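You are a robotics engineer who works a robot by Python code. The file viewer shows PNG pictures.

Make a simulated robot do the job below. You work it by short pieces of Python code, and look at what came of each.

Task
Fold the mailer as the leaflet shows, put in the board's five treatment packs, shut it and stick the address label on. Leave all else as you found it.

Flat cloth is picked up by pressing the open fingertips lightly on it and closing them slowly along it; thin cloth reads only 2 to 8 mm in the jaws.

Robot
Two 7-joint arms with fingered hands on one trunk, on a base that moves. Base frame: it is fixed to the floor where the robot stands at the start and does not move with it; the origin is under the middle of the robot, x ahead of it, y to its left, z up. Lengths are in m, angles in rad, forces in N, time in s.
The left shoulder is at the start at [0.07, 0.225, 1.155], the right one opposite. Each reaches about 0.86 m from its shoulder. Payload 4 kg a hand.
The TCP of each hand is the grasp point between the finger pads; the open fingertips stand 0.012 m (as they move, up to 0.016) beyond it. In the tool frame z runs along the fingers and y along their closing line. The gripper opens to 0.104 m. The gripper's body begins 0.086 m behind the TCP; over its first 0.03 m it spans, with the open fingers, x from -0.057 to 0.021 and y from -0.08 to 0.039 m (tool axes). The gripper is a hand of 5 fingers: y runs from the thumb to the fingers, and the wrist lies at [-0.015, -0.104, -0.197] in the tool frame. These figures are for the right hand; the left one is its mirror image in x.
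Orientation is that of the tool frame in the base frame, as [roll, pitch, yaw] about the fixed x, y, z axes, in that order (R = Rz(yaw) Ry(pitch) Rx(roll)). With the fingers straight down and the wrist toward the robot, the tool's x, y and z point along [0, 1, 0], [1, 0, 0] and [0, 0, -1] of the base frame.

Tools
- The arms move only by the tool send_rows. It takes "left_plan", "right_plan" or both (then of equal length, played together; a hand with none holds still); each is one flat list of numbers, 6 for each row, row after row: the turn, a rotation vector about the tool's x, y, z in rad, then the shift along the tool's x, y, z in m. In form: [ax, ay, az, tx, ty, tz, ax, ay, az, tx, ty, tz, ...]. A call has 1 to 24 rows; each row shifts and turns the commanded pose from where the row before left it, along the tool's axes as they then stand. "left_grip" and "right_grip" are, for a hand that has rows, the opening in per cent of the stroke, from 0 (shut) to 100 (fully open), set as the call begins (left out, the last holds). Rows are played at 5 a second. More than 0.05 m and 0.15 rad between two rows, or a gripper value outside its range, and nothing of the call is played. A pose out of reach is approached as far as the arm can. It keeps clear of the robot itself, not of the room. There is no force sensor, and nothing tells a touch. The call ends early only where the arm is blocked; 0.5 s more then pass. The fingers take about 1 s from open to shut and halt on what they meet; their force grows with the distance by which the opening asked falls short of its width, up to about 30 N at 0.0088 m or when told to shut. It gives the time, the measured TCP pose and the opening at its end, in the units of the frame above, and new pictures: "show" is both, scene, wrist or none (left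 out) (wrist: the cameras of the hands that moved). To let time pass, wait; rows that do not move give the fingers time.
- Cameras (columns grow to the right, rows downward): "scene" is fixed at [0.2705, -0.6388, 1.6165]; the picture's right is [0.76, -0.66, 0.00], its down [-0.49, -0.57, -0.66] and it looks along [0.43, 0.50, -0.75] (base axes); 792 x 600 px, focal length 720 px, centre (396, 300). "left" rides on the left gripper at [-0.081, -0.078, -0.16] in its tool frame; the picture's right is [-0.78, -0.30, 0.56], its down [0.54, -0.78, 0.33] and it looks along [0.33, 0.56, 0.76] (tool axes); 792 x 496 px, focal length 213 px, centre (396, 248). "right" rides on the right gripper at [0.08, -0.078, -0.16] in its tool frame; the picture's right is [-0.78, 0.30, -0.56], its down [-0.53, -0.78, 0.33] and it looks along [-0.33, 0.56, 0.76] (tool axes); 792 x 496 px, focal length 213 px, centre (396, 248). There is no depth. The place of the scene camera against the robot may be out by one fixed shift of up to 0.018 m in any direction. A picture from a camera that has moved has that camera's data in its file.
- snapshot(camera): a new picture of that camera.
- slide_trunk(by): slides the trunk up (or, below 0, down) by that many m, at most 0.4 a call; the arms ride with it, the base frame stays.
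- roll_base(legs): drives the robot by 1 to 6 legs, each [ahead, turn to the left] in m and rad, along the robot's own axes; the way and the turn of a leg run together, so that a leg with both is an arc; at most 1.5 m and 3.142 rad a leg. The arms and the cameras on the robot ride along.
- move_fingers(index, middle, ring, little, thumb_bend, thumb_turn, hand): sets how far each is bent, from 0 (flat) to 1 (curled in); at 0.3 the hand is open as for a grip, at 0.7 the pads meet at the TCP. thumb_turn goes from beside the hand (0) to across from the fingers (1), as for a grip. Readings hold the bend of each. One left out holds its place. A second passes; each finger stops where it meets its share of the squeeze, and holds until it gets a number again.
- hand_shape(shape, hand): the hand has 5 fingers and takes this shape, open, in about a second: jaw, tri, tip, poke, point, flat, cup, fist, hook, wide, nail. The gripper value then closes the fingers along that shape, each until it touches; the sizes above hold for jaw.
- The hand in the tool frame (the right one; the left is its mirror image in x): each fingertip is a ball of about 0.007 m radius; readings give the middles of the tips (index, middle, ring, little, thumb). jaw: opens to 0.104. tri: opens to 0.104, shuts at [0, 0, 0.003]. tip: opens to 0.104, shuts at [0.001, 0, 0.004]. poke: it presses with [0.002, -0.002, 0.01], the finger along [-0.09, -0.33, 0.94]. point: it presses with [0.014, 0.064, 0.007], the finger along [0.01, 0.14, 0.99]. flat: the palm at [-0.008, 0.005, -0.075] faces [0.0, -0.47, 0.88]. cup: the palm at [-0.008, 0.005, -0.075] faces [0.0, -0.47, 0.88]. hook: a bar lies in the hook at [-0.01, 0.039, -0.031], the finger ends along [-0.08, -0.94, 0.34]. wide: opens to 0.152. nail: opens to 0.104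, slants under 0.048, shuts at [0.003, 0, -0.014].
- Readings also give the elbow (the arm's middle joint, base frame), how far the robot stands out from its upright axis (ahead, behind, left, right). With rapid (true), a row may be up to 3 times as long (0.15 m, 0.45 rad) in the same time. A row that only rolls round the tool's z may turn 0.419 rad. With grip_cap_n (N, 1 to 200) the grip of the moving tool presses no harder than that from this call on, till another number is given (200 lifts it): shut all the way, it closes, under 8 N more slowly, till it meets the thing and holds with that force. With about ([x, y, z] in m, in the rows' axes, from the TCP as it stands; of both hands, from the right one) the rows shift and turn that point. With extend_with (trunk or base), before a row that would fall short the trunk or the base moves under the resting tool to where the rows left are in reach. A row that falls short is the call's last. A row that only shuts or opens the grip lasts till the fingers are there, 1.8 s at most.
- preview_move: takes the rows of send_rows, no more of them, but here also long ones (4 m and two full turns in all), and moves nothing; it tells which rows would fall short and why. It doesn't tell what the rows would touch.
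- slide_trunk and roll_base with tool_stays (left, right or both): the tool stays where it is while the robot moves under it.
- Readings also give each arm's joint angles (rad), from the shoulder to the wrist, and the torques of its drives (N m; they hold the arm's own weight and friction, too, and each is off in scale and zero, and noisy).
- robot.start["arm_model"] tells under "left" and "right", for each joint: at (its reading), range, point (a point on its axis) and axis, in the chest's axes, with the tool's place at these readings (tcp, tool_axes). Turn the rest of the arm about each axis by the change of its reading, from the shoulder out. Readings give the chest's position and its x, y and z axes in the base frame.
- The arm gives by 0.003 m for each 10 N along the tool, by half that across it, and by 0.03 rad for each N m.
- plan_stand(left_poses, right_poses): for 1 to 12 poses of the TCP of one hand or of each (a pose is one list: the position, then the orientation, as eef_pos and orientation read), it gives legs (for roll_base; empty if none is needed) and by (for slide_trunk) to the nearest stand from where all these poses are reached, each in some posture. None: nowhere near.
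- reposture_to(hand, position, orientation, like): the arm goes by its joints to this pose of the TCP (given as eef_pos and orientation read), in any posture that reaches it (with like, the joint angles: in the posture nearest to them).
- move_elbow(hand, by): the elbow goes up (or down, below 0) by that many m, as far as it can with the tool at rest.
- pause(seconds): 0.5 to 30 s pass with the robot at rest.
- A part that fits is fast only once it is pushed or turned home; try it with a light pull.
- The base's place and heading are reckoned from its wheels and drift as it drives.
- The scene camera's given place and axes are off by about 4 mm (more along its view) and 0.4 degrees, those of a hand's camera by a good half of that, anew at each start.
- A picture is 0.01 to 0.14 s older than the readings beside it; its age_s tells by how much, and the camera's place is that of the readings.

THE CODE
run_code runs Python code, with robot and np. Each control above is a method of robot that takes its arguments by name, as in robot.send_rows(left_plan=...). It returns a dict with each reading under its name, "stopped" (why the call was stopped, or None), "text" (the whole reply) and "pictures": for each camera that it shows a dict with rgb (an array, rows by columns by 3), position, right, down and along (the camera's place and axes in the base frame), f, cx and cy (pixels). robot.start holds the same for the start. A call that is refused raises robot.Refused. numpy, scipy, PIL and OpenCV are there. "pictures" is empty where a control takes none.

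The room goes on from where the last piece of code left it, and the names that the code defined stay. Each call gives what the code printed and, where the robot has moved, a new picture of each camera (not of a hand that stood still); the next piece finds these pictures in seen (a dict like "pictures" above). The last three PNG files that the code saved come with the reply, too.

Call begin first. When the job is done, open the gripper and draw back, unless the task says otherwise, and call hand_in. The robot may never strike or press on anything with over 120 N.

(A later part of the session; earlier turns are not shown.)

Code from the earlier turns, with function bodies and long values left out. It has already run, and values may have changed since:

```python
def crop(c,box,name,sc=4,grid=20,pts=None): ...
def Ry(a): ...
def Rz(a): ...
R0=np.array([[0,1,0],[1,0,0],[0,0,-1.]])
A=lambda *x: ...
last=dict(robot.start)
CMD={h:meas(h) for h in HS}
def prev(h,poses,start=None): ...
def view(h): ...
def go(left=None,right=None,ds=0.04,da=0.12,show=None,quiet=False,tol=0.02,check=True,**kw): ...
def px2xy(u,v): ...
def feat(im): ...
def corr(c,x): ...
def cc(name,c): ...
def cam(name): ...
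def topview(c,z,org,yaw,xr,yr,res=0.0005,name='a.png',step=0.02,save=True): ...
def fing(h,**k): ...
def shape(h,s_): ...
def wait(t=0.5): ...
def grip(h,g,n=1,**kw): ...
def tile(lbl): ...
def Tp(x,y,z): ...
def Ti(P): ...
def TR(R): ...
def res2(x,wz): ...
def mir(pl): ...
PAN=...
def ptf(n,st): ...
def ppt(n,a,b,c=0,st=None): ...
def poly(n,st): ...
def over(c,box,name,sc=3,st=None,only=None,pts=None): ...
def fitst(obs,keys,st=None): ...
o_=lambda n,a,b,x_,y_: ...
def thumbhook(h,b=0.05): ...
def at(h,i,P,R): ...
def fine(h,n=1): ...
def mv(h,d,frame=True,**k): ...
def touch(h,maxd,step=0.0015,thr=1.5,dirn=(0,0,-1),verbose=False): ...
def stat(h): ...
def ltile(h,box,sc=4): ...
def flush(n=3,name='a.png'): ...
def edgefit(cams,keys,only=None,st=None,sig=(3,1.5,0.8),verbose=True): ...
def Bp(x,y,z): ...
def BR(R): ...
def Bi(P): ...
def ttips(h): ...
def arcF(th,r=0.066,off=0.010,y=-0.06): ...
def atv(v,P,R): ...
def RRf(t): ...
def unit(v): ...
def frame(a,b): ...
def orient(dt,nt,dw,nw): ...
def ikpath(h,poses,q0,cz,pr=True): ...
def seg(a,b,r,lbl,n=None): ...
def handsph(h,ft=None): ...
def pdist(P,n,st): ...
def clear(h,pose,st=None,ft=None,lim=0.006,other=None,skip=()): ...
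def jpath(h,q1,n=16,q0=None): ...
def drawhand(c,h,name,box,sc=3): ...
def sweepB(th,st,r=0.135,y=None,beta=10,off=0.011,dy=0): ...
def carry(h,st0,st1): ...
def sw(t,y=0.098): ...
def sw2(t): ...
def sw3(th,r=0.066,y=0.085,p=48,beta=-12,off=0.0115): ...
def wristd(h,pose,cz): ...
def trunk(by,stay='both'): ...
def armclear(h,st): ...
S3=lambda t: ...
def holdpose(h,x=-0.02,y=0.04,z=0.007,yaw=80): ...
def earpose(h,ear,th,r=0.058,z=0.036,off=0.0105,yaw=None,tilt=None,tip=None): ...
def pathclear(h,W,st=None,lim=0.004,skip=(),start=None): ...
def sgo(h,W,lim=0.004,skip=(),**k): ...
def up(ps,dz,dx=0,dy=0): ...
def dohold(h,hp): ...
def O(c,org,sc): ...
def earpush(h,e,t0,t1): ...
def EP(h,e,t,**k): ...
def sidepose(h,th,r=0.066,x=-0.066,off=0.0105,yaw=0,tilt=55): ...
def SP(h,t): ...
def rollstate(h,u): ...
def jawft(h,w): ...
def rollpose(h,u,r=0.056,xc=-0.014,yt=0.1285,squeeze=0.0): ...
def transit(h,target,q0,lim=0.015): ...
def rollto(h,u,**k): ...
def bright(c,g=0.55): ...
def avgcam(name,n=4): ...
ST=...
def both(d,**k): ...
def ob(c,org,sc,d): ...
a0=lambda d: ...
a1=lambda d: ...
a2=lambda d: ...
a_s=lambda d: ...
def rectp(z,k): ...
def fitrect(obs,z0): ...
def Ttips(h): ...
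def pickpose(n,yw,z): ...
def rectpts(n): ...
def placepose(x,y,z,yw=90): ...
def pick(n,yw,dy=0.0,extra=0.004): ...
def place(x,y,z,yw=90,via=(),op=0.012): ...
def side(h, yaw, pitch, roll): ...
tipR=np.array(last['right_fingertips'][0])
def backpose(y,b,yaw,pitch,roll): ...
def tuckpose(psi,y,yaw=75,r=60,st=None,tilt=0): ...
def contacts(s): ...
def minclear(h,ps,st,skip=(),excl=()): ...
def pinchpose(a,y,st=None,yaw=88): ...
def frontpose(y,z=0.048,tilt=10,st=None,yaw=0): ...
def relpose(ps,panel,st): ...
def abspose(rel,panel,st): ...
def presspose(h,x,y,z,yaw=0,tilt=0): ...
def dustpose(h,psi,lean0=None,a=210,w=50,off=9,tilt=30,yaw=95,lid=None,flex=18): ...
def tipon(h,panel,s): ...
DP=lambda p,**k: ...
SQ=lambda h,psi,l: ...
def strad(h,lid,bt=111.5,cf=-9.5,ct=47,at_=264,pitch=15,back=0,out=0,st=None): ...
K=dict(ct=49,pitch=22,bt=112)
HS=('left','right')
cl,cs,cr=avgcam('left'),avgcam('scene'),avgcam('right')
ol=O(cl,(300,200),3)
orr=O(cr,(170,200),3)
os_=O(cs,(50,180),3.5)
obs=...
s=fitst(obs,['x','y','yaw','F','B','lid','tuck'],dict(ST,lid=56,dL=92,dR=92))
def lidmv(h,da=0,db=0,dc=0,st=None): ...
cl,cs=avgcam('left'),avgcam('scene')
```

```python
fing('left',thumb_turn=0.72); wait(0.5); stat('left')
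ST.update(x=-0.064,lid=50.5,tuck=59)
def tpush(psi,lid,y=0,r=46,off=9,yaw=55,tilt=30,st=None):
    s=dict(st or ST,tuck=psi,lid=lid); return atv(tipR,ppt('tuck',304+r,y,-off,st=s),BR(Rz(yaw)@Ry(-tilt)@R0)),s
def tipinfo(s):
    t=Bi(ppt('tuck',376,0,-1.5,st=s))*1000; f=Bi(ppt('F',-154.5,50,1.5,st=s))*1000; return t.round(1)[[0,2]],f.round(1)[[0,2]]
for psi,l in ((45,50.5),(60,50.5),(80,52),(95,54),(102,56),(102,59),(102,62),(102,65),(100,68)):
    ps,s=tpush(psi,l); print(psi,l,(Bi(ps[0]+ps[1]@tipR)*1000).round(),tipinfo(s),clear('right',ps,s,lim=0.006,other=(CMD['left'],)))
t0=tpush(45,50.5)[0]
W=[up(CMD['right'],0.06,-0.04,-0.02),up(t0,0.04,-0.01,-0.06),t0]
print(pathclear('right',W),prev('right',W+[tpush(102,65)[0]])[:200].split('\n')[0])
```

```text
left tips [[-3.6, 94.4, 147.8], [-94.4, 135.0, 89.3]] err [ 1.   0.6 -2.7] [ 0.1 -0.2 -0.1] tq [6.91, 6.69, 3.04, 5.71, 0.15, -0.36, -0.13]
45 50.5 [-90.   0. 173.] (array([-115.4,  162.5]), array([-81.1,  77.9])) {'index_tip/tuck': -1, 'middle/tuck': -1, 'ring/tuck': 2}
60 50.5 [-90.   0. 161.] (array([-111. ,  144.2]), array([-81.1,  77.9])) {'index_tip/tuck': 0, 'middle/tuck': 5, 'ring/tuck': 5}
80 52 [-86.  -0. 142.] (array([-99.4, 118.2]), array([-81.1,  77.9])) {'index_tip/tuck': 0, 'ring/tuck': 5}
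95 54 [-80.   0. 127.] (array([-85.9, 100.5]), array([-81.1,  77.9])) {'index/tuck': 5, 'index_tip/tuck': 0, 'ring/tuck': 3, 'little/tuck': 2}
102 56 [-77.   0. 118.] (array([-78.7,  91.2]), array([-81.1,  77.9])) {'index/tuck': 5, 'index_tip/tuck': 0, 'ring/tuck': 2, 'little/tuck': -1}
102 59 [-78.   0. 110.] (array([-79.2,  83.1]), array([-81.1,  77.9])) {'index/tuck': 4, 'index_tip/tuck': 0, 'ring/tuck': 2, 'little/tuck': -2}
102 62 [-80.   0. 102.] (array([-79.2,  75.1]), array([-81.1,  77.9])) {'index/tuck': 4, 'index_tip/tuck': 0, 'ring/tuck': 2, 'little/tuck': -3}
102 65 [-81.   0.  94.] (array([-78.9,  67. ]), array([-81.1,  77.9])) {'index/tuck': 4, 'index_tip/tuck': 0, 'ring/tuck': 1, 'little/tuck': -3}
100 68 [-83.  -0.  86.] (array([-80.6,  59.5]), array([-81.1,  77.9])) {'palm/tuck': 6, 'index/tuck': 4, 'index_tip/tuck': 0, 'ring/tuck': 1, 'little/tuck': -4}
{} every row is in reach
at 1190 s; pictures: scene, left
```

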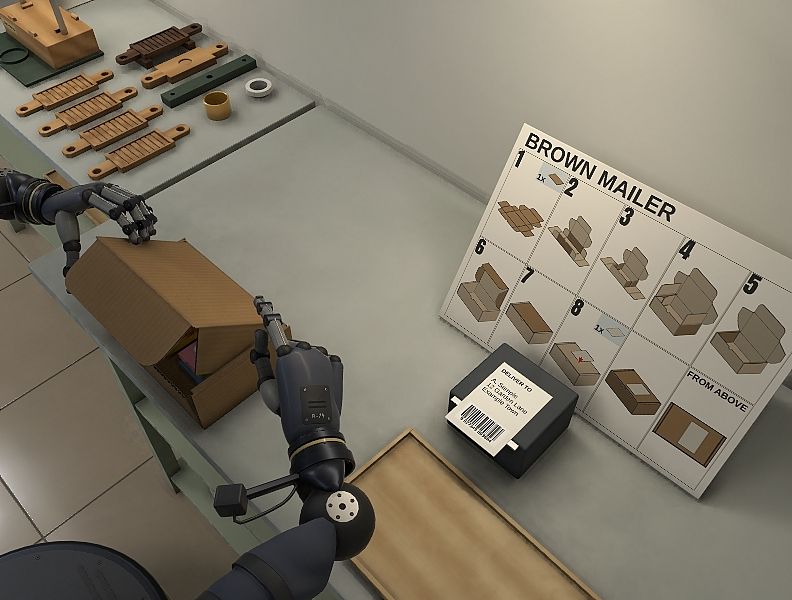

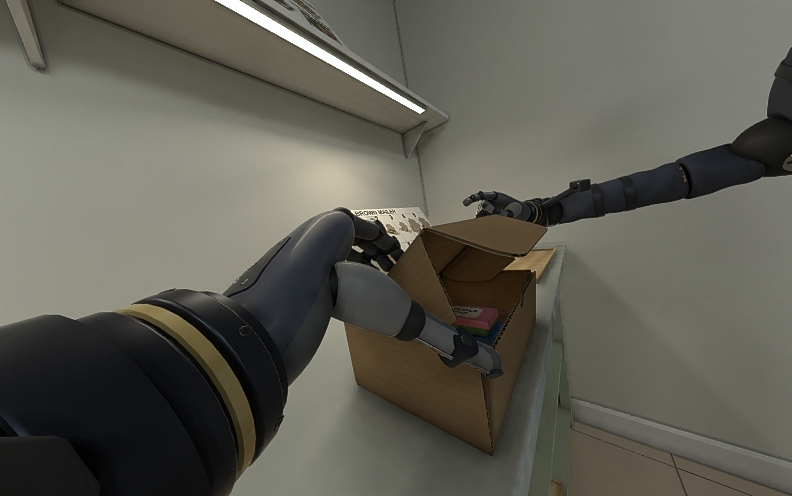

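```python
for yaw in (20,30,40):
    for tilt in (10,20,30):
        o=[minclear('right',*tpush(psi,l,yaw=yaw,tilt=tilt),excl=('index_tip/tuck','index/tuck')) for psi,l in ((55,50.5),(80,52),(104,58),(102,66))]
        ic=clear('right',*tpush(104,62,yaw=yaw,tilt=tilt),lim=0.02).get('index/tuck')
        t0=tpush(45,50.5,yaw=yaw,tilt=tilt)[0]
        print(yaw,tilt,min(o),ic,prev('right',[up(CMD['right'],0.06,-0.04,-0.02),up(t0,0.04,-0.01,-0.06),t0,tpush(102,66,yaw=yaw,tilt=tilt)[0]])[:60].split('\n')[0])
```

```text
Traceback (most recent call last):
  File "code157", line 6, in <module>
    print(yaw,tilt,min(o),ic,prev('right',[up(CMD['right'],0.06,-0.04,-0.02),up(t0,0.04,-0.01,-0.06),t0,tpush(102,66,yaw=yaw,tilt=tilt)[0]])[:60].split('\n')[0])
                   ~~~^^^
TypeError: '<' not supported between instances of 'NoneType' and 'str'
at 1190 s; pictures: none, as the robot has not moved
```

```python
for yaw in (20,30,40):
    for tilt in (10,20,30):
        o=[minclear('right',*tpush(psi,l,yaw=yaw,tilt=tilt),excl=('index_tip/tuck','index/tuck')) for psi,l in ((55,50.5),(80,52),(104,58),(102,66))]
        ic=clear('right',*tpush(104,62,yaw=yaw,tilt=tilt),lim=0.02).get('index/tuck')
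        t0=tpush(45,50.5,yaw=yaw,tilt=tilt)[0]
        print(yaw,tilt,[x for x in o],ic,prev('right',[up(CMD['right'],0.06,-0.04,-0.02),up(t0,0.04,-0.01,-0.06),t0,tpush(102,66,yaw=yaw,tilt=tilt)[0]])[:60].split('\n')[0])
```

```text
20 10 [(30, 'thumb_tip/tuck'), (30, None), (26, 'index/lid'), (10, 'index_tip/F')] 4 right hand would fall short: row 2, 3, 4 (row 2: joint 4 at 
20 20 [(25, 'middle/tuck'), (30, None), (29, 'index_tip/F'), (10, 'index_tip/F')] 5 right hand would fall short: row 2, 3, 4 (row 2: joint 4 at 
20 30 [(18, 'middle/tuck'), (30, None), (29, 'index_tip/F'), (10, 'index_tip/F')] 6 right hand would fall short: row 2, 3 (row 2: joint 4 at its
30 10 [(29, 'middle/tuck'), (30, None), (25, 'index/lid'), (10, 'index_tip/F')] 3 right hand would fall short: row 2, 3 (row 2: joint 4 at its
30 20 [(22, 'middle/tuck'), (30, None), (29, 'index_tip/F'), (10, 'index_tip/F')] 4 right hand would fall short: row 2, 3 (row 2: joint 4 at its
30 30 [(15, 'middle/tuck'), (26, 'middle/tuck'), (29, 'index_tip/F'), (10, 'index_tip/F')] 5 right hand would fall short: row 2, 3 (row 2: joint 4 at its
40 10 [(27, 'middle/tuck'), (28, 'ring/tuck'), (18, 'little/tuck'), (10, 'index_tip/F')] 3 right hand would fall short: row 2, 3 (row 2: joint 4 at its
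40 20 [(20, 'middle/tuck'), (24, 'ring/tuck'), (20, 'ring/tuck'), (10, 'index_tip/F')] 4 right hand would fall short: row 2, 3 (row 2: joint 4 at its
40 30 [(11, 'middle/tuck'), (18, 'ring/tuck'), (19, 'ring/tuck'), (10, 'index_tip/F')] 5 right hand would fall short: row 2 (row 2: joint 4 at its en
at 1190 s; pictures: scene
```

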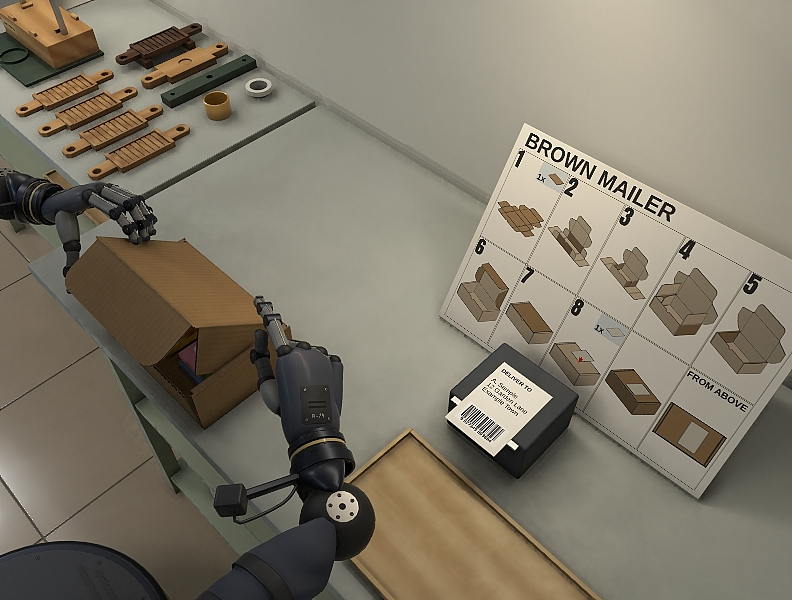

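```python
TP=lambda psi,l,**k: tpush(psi,l,yaw=45,tilt=30,**k)
t0=TP(45,50.5)[0]
W=[up(CMD['right'],0.045,-0.04,-0.01),up(t0,0.02,0.0,-0.04),t0]
print(pathclear('right',W,skip=()),prev('right',W+[TP(102,66)[0]])[:200].split('\n')[0])
sgo('right',W[:2]); fine('right'); go(right=W[2],ds=0.015,quiet=True); stat('right')
go(right=[TP(p,50.5)[0] for p in range(52,101,6)],ds=0.005,quiet=True); wait(0.5); stat('right'); stat('left')
s=dict(ST,tuck=98)
cl,cs,cr=avgcam('left'),avgcam('scene'),avgcam('right')
over(cs,(50,180,340,440),'a.png',sc=3.5,st=s); over(bright(cl,0.7),(300,180,620,496),'c.png',sc=3,st=s); over(bright(cr,0.7),(150,60,560,420),'b.png',sc=2.5,st=s)
```

```text
{} every row is in reach
right tips [[-94.1, 0.4, 172.2], [-125.9, -26.5, 179.3]] err [-2.9  0.1 -1. ] [ 0.1 -0.   0.4] tq [4.29, 3.91, 1.28, 4.38, 0.09, 0.94, -0.09]
right tips [[-75.9, 0.2, 133.3], [-107.6, -26.8, 140.2]] err [-1.5  0.  -0.5] [ 0.4 -0.2  0.6] tq [4.83, 3.84, 2.18, 4.22, -0.17, 0.63, -0.04]
left tips [[-3.7, 94.8, 146.1], [-93.8, 135.1, 89.2]] err [ 0.6  0.6 -2.9] [ 0.2 -0.2 -0.1] tq [7.68, 6.06, 3.2, 6.06, 0.43, -0.2, -0.06]
at 1197 s; pictures: scene, right, a.png, c.png, b.png
```

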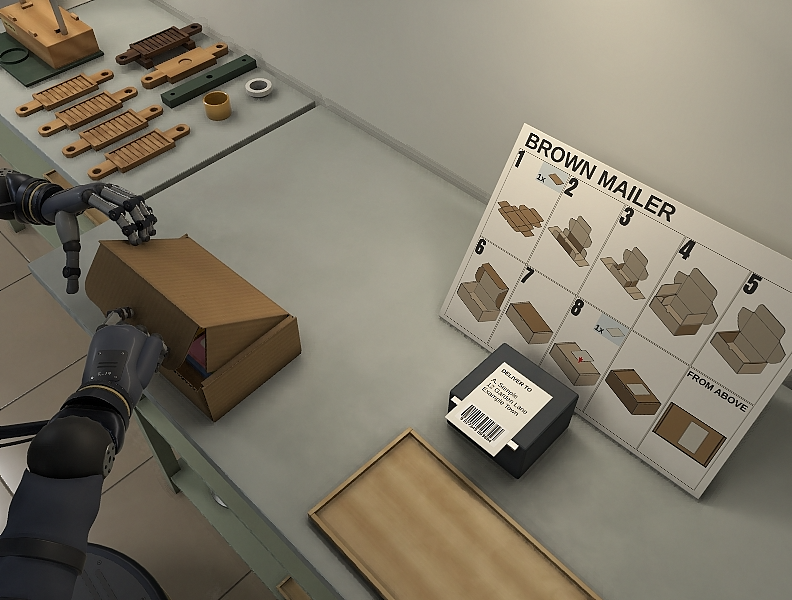

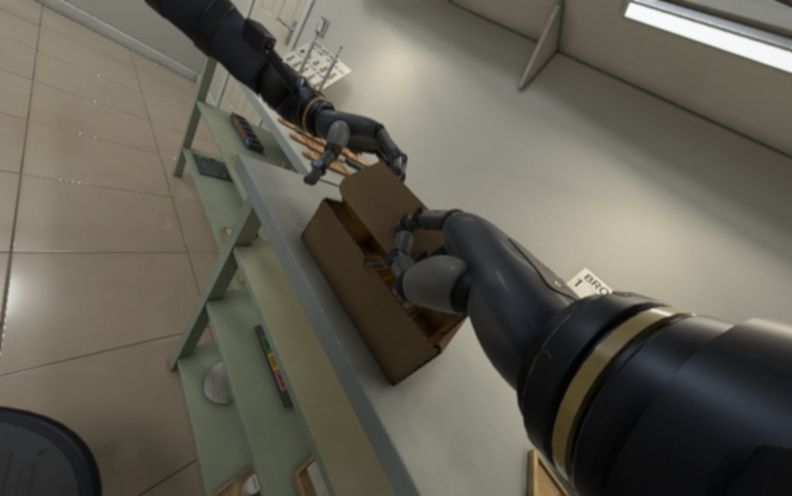

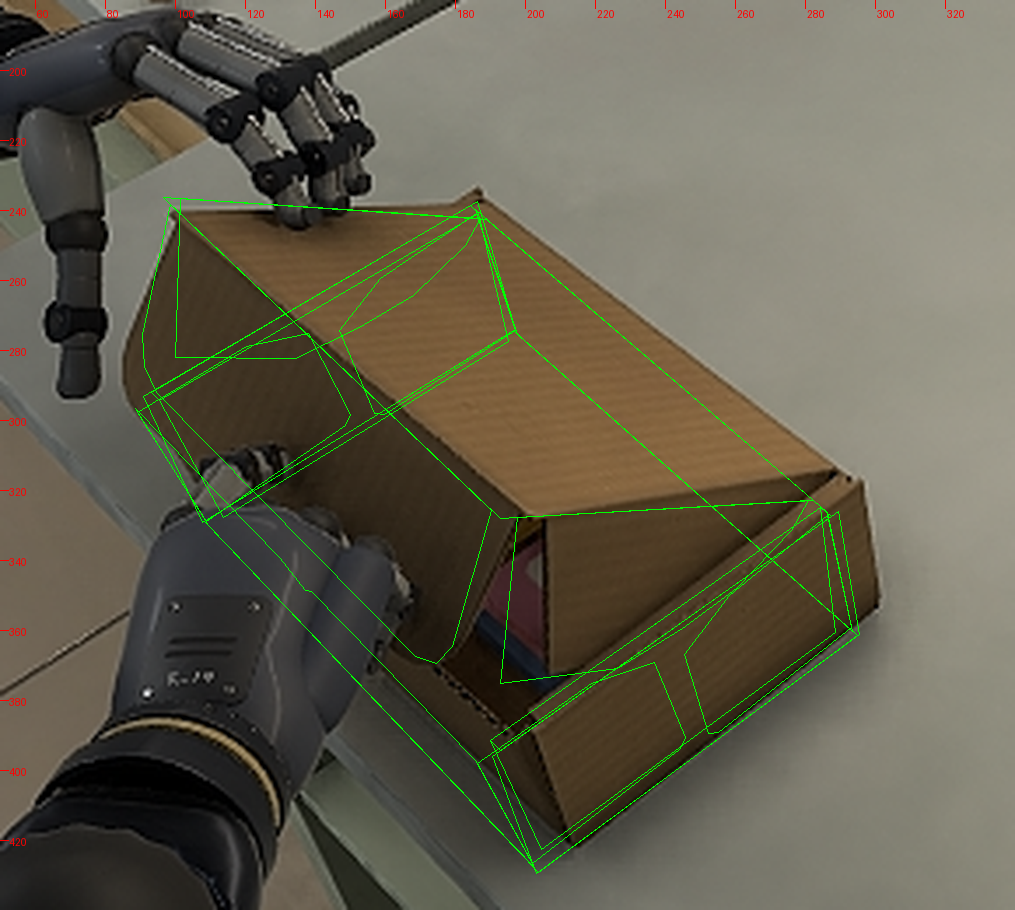

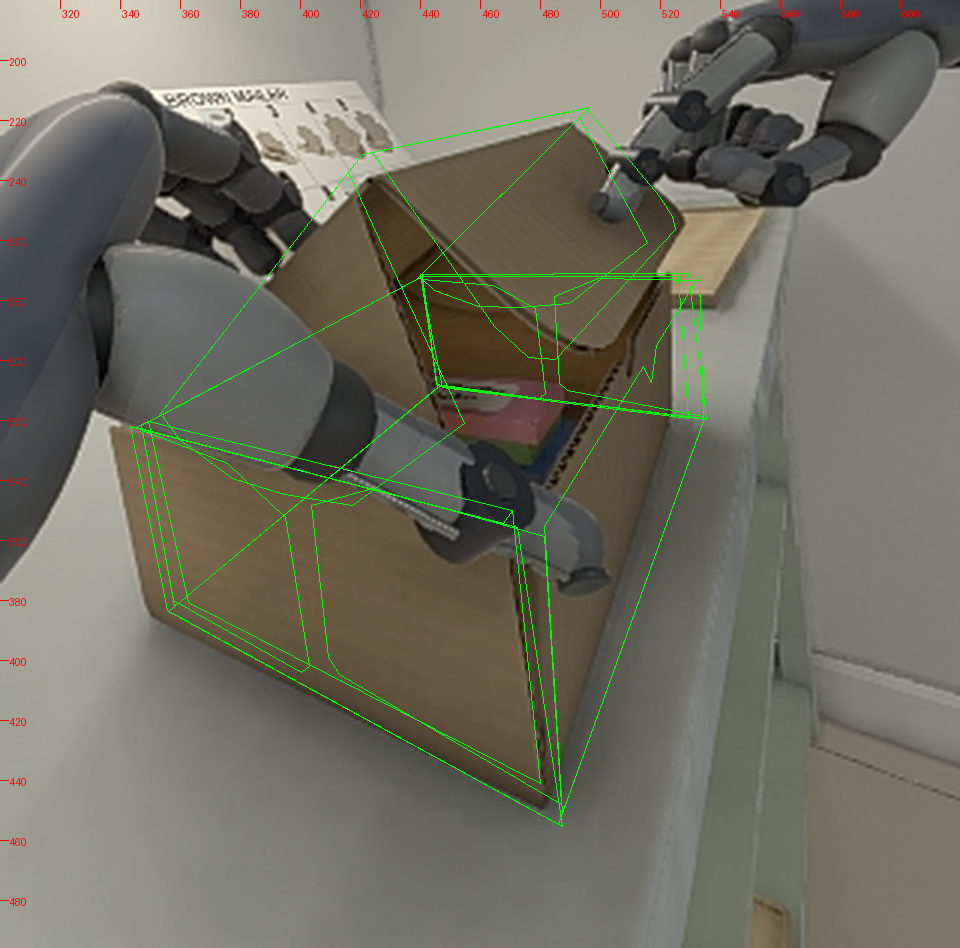

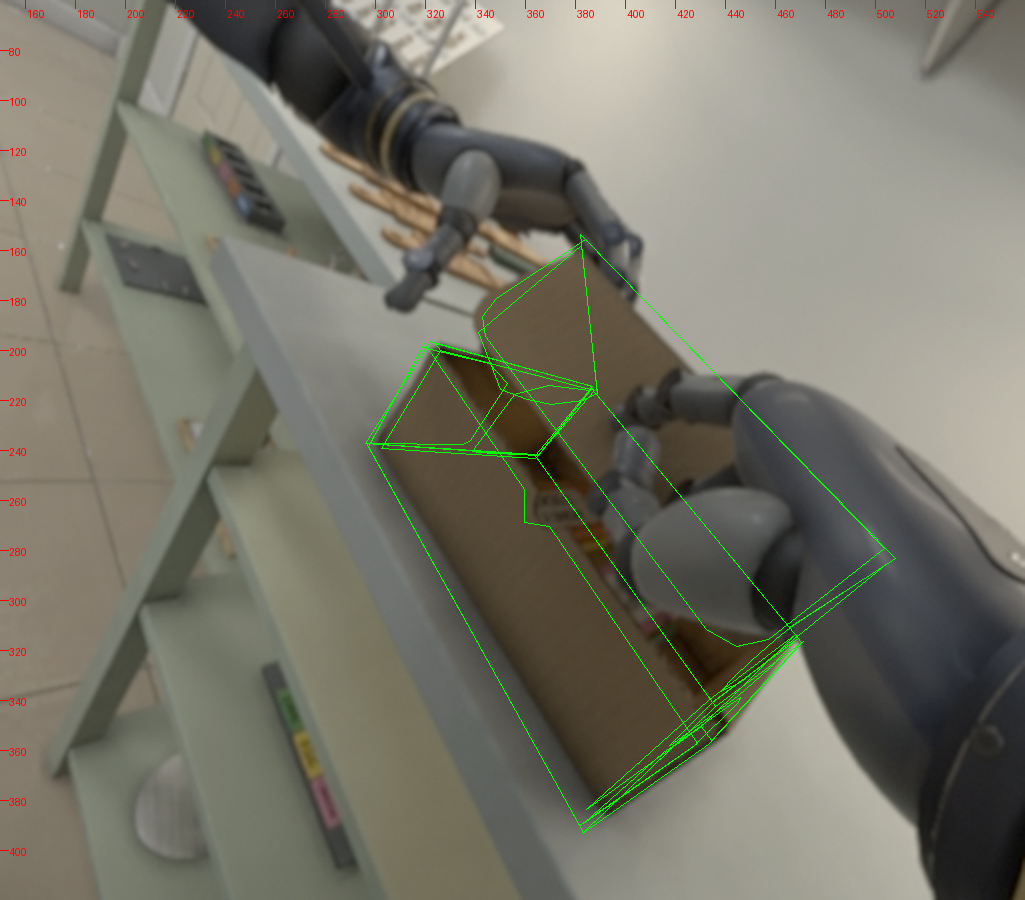

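```python
import inspect
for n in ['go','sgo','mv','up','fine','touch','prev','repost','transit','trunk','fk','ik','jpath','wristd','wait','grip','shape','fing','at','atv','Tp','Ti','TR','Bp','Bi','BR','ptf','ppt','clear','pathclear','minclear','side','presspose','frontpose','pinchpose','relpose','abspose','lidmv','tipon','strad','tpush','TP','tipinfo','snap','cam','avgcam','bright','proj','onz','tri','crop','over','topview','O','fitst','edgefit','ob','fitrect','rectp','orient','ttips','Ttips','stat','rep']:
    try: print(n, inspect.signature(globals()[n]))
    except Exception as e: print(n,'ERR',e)
print(ST); print(PAN)
stat()
```

```text
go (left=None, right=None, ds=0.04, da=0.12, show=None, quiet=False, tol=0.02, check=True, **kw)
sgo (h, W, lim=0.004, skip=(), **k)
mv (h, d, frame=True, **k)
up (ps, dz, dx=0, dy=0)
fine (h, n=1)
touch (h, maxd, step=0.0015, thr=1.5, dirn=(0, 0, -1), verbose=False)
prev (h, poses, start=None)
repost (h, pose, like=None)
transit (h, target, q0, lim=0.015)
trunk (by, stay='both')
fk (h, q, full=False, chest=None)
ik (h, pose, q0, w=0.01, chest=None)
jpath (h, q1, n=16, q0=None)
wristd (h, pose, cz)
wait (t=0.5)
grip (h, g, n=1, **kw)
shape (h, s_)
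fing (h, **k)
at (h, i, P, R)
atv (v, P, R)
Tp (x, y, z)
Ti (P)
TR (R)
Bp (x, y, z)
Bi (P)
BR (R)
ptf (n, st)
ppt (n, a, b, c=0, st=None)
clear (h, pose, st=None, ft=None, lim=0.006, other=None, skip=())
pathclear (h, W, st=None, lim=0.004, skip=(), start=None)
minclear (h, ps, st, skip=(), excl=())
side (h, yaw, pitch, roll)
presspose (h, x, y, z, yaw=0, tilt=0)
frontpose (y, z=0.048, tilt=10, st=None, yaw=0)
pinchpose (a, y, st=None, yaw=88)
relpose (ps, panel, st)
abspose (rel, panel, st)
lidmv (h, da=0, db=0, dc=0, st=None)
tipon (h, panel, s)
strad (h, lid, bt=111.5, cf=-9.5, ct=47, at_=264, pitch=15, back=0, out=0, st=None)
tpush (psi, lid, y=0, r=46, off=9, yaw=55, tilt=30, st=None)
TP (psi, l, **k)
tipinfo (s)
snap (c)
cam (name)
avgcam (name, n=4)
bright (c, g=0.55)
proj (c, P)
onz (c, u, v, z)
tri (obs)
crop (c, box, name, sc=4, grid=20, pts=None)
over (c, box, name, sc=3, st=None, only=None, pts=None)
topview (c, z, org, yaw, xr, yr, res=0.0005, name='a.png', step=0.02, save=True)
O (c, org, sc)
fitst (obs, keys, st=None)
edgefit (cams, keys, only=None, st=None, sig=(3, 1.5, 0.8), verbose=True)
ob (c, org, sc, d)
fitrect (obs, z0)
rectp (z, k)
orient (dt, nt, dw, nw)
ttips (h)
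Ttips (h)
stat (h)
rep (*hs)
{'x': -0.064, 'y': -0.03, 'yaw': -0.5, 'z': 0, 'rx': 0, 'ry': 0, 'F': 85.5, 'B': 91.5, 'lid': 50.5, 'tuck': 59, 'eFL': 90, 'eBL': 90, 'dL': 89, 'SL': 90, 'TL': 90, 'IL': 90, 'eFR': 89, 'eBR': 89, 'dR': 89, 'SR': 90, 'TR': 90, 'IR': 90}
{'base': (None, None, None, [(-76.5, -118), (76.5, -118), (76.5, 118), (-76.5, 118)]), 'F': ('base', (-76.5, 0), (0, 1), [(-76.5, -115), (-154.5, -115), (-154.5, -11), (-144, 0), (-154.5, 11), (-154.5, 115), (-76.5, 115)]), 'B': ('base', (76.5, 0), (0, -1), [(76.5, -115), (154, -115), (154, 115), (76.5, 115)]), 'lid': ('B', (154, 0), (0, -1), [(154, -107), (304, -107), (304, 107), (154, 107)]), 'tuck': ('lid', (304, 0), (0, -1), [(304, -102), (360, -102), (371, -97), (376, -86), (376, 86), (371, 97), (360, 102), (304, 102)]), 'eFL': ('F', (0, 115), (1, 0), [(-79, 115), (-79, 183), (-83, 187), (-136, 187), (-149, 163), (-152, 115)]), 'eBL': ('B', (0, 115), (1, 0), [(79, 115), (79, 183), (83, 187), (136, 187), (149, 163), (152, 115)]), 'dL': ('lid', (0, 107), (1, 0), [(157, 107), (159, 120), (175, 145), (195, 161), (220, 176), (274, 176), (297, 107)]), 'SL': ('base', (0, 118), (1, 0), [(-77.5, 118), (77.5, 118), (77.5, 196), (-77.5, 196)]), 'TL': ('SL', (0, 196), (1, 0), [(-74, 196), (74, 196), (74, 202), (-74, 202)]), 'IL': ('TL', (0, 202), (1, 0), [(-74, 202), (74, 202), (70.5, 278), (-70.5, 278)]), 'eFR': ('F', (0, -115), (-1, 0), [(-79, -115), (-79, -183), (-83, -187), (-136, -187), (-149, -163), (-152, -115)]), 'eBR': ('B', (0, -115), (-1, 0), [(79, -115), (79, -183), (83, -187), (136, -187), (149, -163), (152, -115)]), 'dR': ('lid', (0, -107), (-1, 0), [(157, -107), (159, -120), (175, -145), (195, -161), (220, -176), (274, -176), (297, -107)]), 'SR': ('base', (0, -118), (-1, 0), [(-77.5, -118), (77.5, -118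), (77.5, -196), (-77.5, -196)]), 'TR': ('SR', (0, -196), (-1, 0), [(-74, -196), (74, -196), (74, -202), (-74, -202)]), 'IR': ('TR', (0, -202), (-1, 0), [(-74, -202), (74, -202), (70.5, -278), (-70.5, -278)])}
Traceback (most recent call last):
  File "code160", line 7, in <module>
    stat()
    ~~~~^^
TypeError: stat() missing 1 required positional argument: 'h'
at 1197 s; pictures: none, as the robot has not moved
```

```python
for h in ['left','right']:
    stat(h); print(ttips(h))
cs=avgcam('scene',3); cl=avgcam('left',3); cr=avgcam('right',3)
from PIL import Image
Image.fromarray(np.clip(cs['rgb'],0,255).astype(np.uint8)).save('s.png')
Image.fromarray(np.clip(cl['rgb'],0,255).astype(np.uint8)).resize((1584,992)).save('l.png')
Image.fromarray(np.clip(cr['rgb'],0,255).astype(np.uint8)).resize((1584,992)).save('r.png')
import dis
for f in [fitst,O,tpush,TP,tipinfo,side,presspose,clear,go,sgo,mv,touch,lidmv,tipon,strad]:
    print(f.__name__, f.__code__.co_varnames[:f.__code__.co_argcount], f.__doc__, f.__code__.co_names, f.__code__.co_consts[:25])
```

```text
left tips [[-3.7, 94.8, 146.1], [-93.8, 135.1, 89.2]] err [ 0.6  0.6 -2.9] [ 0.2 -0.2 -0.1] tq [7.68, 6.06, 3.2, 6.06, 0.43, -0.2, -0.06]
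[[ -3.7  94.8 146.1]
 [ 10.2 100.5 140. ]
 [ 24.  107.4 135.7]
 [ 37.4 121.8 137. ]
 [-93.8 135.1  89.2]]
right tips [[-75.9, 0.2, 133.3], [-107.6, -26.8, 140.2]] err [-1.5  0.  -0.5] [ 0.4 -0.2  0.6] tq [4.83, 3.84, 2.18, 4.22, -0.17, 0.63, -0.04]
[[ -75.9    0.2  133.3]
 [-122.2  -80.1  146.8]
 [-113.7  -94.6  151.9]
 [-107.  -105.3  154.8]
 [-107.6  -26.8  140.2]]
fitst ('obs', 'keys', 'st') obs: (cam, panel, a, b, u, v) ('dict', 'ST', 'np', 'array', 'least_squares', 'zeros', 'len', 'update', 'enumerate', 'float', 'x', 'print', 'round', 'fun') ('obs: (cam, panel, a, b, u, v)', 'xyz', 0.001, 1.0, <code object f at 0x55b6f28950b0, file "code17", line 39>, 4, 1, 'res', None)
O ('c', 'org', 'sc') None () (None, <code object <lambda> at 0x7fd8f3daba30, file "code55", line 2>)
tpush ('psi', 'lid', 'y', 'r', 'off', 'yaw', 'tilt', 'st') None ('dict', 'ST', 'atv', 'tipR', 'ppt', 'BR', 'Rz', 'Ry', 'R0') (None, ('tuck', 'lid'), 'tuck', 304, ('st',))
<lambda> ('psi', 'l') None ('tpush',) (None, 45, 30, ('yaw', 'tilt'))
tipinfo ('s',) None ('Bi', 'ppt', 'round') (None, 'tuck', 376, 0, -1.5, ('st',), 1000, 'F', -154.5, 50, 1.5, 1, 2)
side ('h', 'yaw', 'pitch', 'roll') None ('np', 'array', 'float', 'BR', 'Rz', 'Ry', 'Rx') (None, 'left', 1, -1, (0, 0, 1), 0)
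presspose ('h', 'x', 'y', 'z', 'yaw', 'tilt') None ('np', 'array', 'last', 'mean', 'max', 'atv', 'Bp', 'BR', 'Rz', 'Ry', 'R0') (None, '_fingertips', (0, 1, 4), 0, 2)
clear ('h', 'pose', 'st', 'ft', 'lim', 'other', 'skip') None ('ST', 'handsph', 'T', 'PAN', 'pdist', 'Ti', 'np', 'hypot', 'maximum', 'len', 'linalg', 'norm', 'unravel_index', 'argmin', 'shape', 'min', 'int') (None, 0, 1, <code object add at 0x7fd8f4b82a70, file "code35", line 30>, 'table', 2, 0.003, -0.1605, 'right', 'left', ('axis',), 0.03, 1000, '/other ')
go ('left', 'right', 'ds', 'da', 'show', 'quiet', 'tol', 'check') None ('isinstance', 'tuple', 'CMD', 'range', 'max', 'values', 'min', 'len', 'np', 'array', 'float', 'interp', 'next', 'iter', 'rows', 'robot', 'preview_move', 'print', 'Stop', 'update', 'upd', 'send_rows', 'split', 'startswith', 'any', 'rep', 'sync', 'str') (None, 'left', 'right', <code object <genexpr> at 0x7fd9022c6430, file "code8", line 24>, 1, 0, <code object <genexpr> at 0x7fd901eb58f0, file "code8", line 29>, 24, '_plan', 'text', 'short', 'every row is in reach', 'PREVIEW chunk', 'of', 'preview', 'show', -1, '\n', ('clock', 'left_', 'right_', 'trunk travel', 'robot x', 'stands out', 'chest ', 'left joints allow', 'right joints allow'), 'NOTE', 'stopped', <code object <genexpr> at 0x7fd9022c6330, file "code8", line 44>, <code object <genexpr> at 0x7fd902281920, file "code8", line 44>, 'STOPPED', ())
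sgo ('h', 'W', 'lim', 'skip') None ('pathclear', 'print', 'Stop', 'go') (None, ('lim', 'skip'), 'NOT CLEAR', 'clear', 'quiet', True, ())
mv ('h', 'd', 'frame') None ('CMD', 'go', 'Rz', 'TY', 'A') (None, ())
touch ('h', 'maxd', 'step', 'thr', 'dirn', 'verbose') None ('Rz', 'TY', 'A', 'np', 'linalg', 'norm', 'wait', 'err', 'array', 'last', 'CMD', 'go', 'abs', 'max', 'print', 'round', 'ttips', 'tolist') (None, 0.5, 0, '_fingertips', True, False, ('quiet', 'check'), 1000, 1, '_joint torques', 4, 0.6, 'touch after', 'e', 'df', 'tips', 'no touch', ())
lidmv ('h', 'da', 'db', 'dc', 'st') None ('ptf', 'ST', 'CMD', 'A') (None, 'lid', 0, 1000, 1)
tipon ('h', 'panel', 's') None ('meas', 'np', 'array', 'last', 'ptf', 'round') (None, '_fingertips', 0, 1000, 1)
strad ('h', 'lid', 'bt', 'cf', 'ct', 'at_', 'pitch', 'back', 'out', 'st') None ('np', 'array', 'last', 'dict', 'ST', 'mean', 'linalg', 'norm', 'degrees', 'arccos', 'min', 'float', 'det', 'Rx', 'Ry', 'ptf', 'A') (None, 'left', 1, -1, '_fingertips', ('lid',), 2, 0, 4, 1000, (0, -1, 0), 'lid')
at 1197 s; pictures: s.png, l.png, r.png
```

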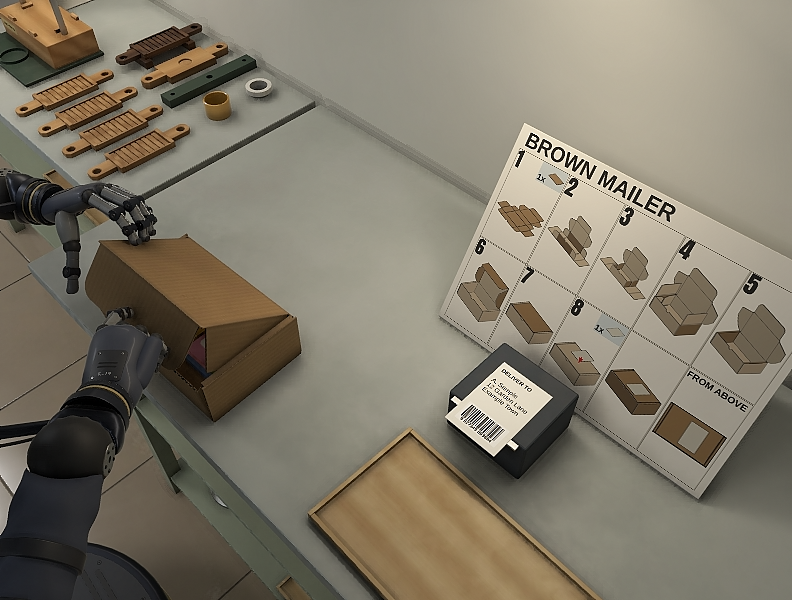

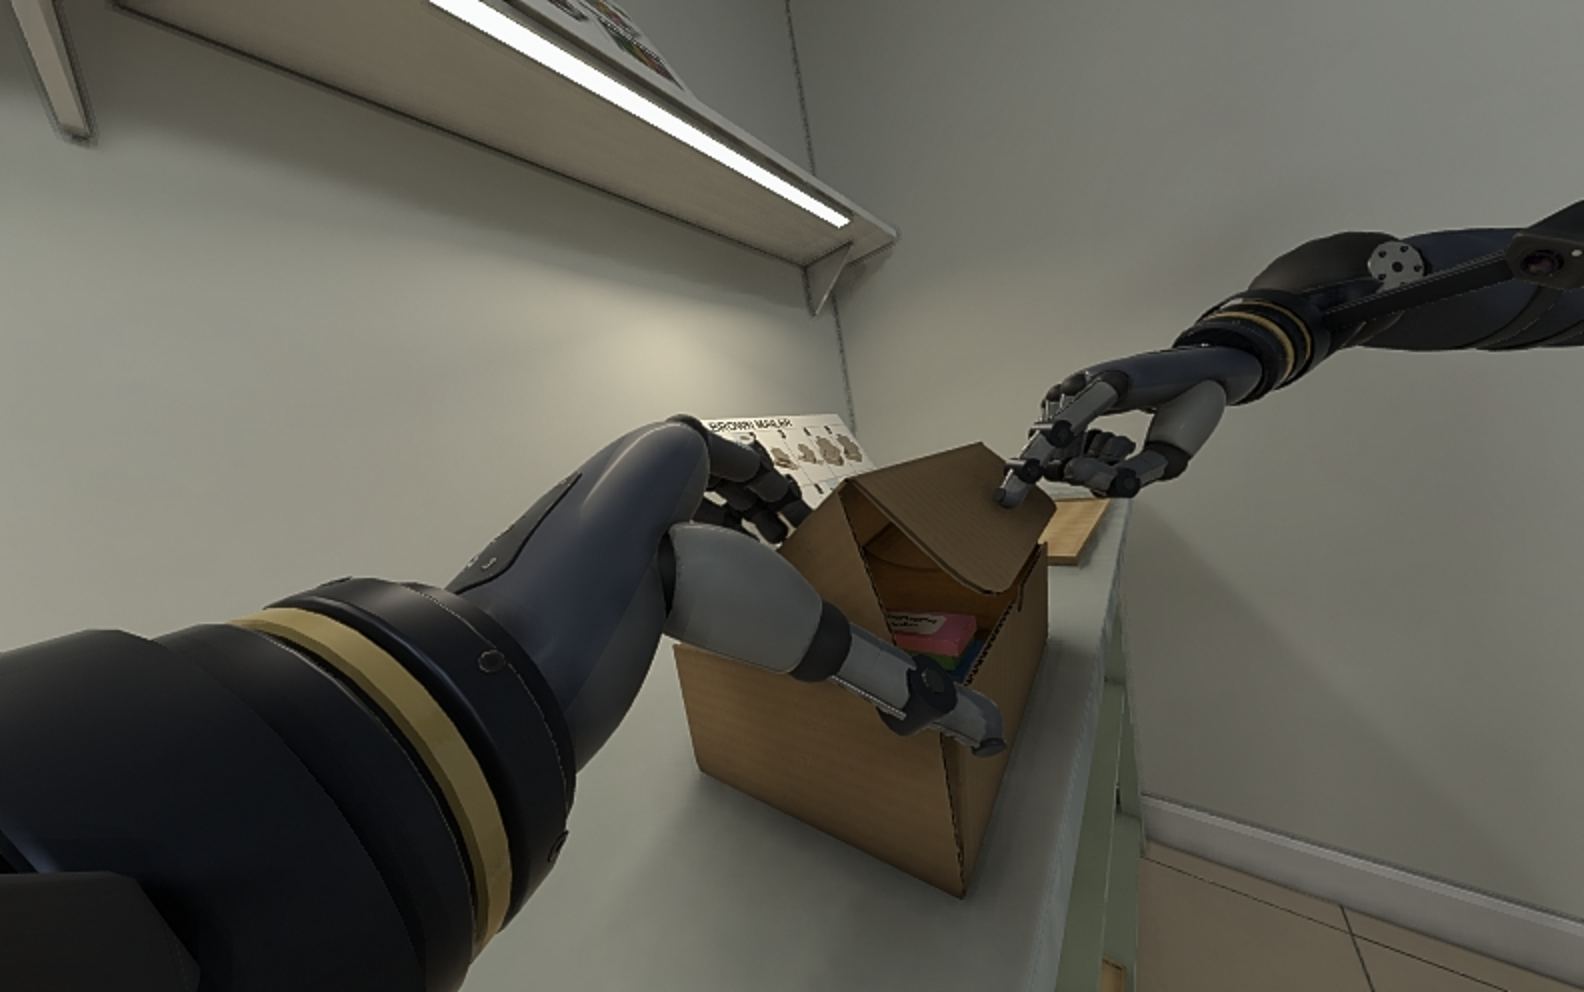

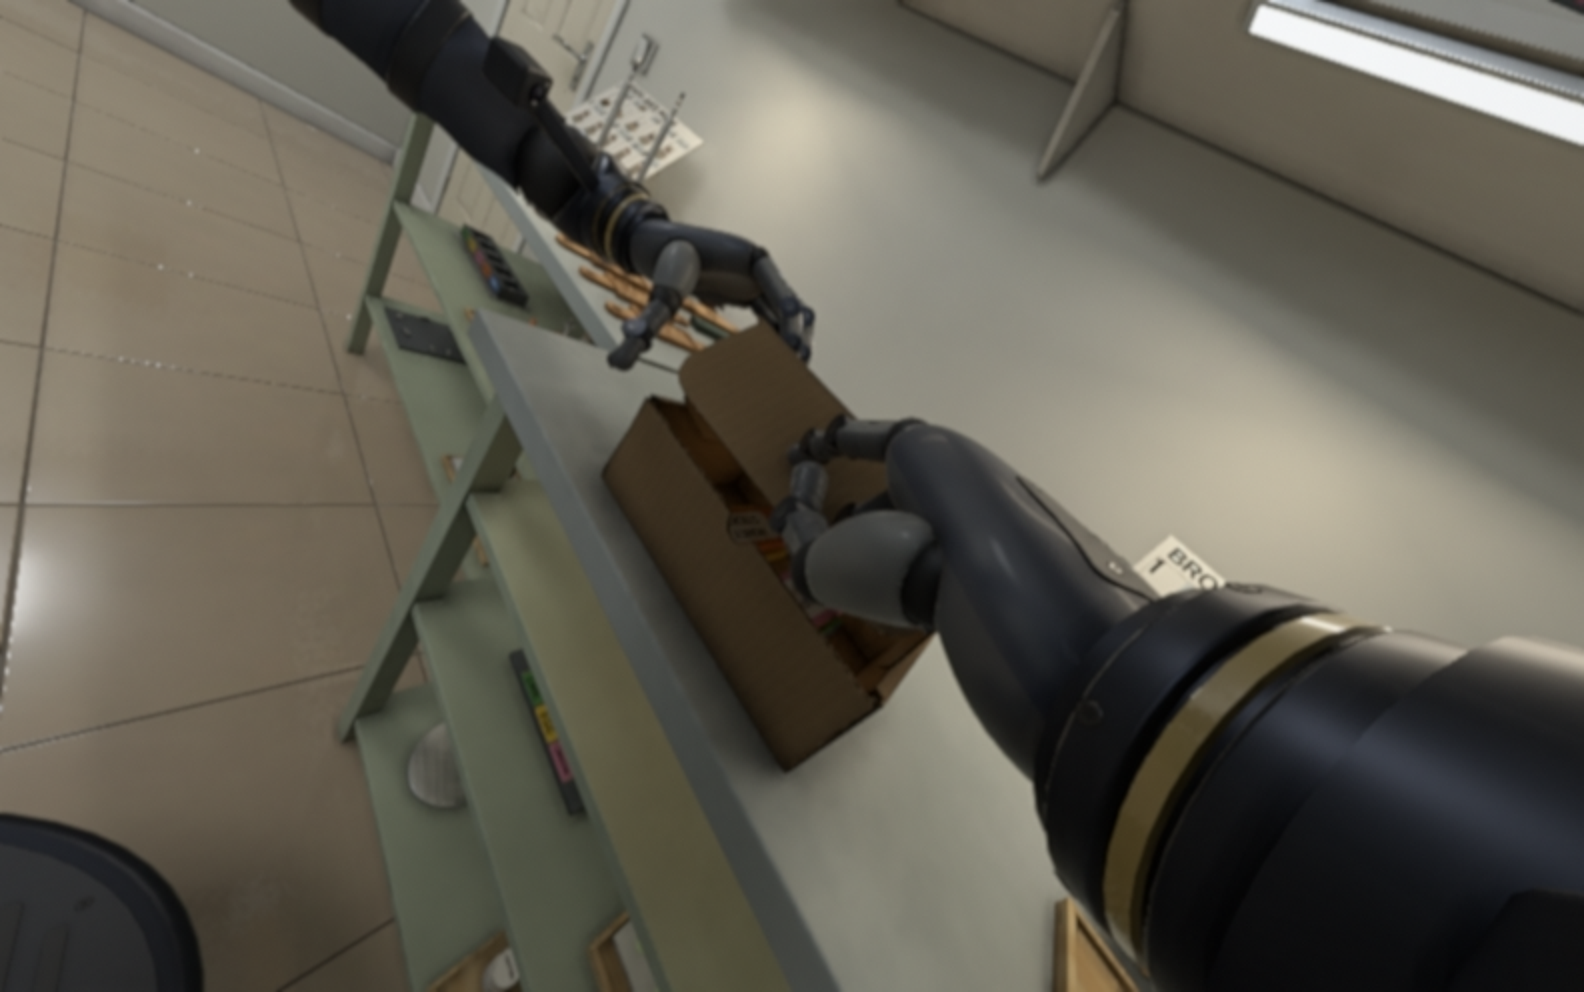

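```python
os_=O(cs,(50,180),3.5); ol=O(cl,(300,180),3); ol2=O(cl,(0,0),2); or2=O(cr,(0,0),2)
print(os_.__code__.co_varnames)
obs=[os_('SR',-77.5,-118,573,845),os_('SR',77.5,-118,880,605),os_('SR',77.5,-196,863,480),os_('lid',304,-107,528,518),os_('lid',304,107,172,212),
ol('lid',304,107,370,178),ol('lid',304,-107,573,123),ol('tuck',371,97,590,348),ol('tuck',371,-97,684,220),ol('F',-76.5,115,545,808),ol('F',-154.5,-115,670,275),ol('SL',77.5,196,111,428),
or2('F',-76.5,115,603,474),or2('F',-76.5,-115,786,771),or2('F',-154.5,115,651,396),or2('lid',304,107,762,321)]
s=fitst(obs,['x','y','yaw','lid','tuck','F'])
print(s); print(tipinfo(s))
over(cl,(300,180,560,460),'a.png',4,st=s)
over(cs,(50,180,320,440),'b.png',4,st=s)
over(cr,(280,130,500,400),'c.png',4,st=s)
```

```text
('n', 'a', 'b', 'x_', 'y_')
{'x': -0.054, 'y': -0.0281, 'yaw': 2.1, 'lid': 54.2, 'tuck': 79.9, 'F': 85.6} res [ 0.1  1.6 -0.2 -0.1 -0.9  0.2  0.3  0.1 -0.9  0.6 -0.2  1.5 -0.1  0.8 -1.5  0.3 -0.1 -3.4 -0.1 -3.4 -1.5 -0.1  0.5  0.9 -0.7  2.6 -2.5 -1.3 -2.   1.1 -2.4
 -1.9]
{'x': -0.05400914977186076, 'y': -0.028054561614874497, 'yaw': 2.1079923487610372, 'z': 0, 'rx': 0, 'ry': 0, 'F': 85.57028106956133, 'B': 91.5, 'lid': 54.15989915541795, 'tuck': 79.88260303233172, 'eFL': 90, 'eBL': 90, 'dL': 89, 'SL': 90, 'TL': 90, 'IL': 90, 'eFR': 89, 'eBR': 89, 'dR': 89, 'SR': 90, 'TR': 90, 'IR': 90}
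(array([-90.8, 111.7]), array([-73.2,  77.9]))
at 1197 s; pictures: a.png, b.png, c.png
```

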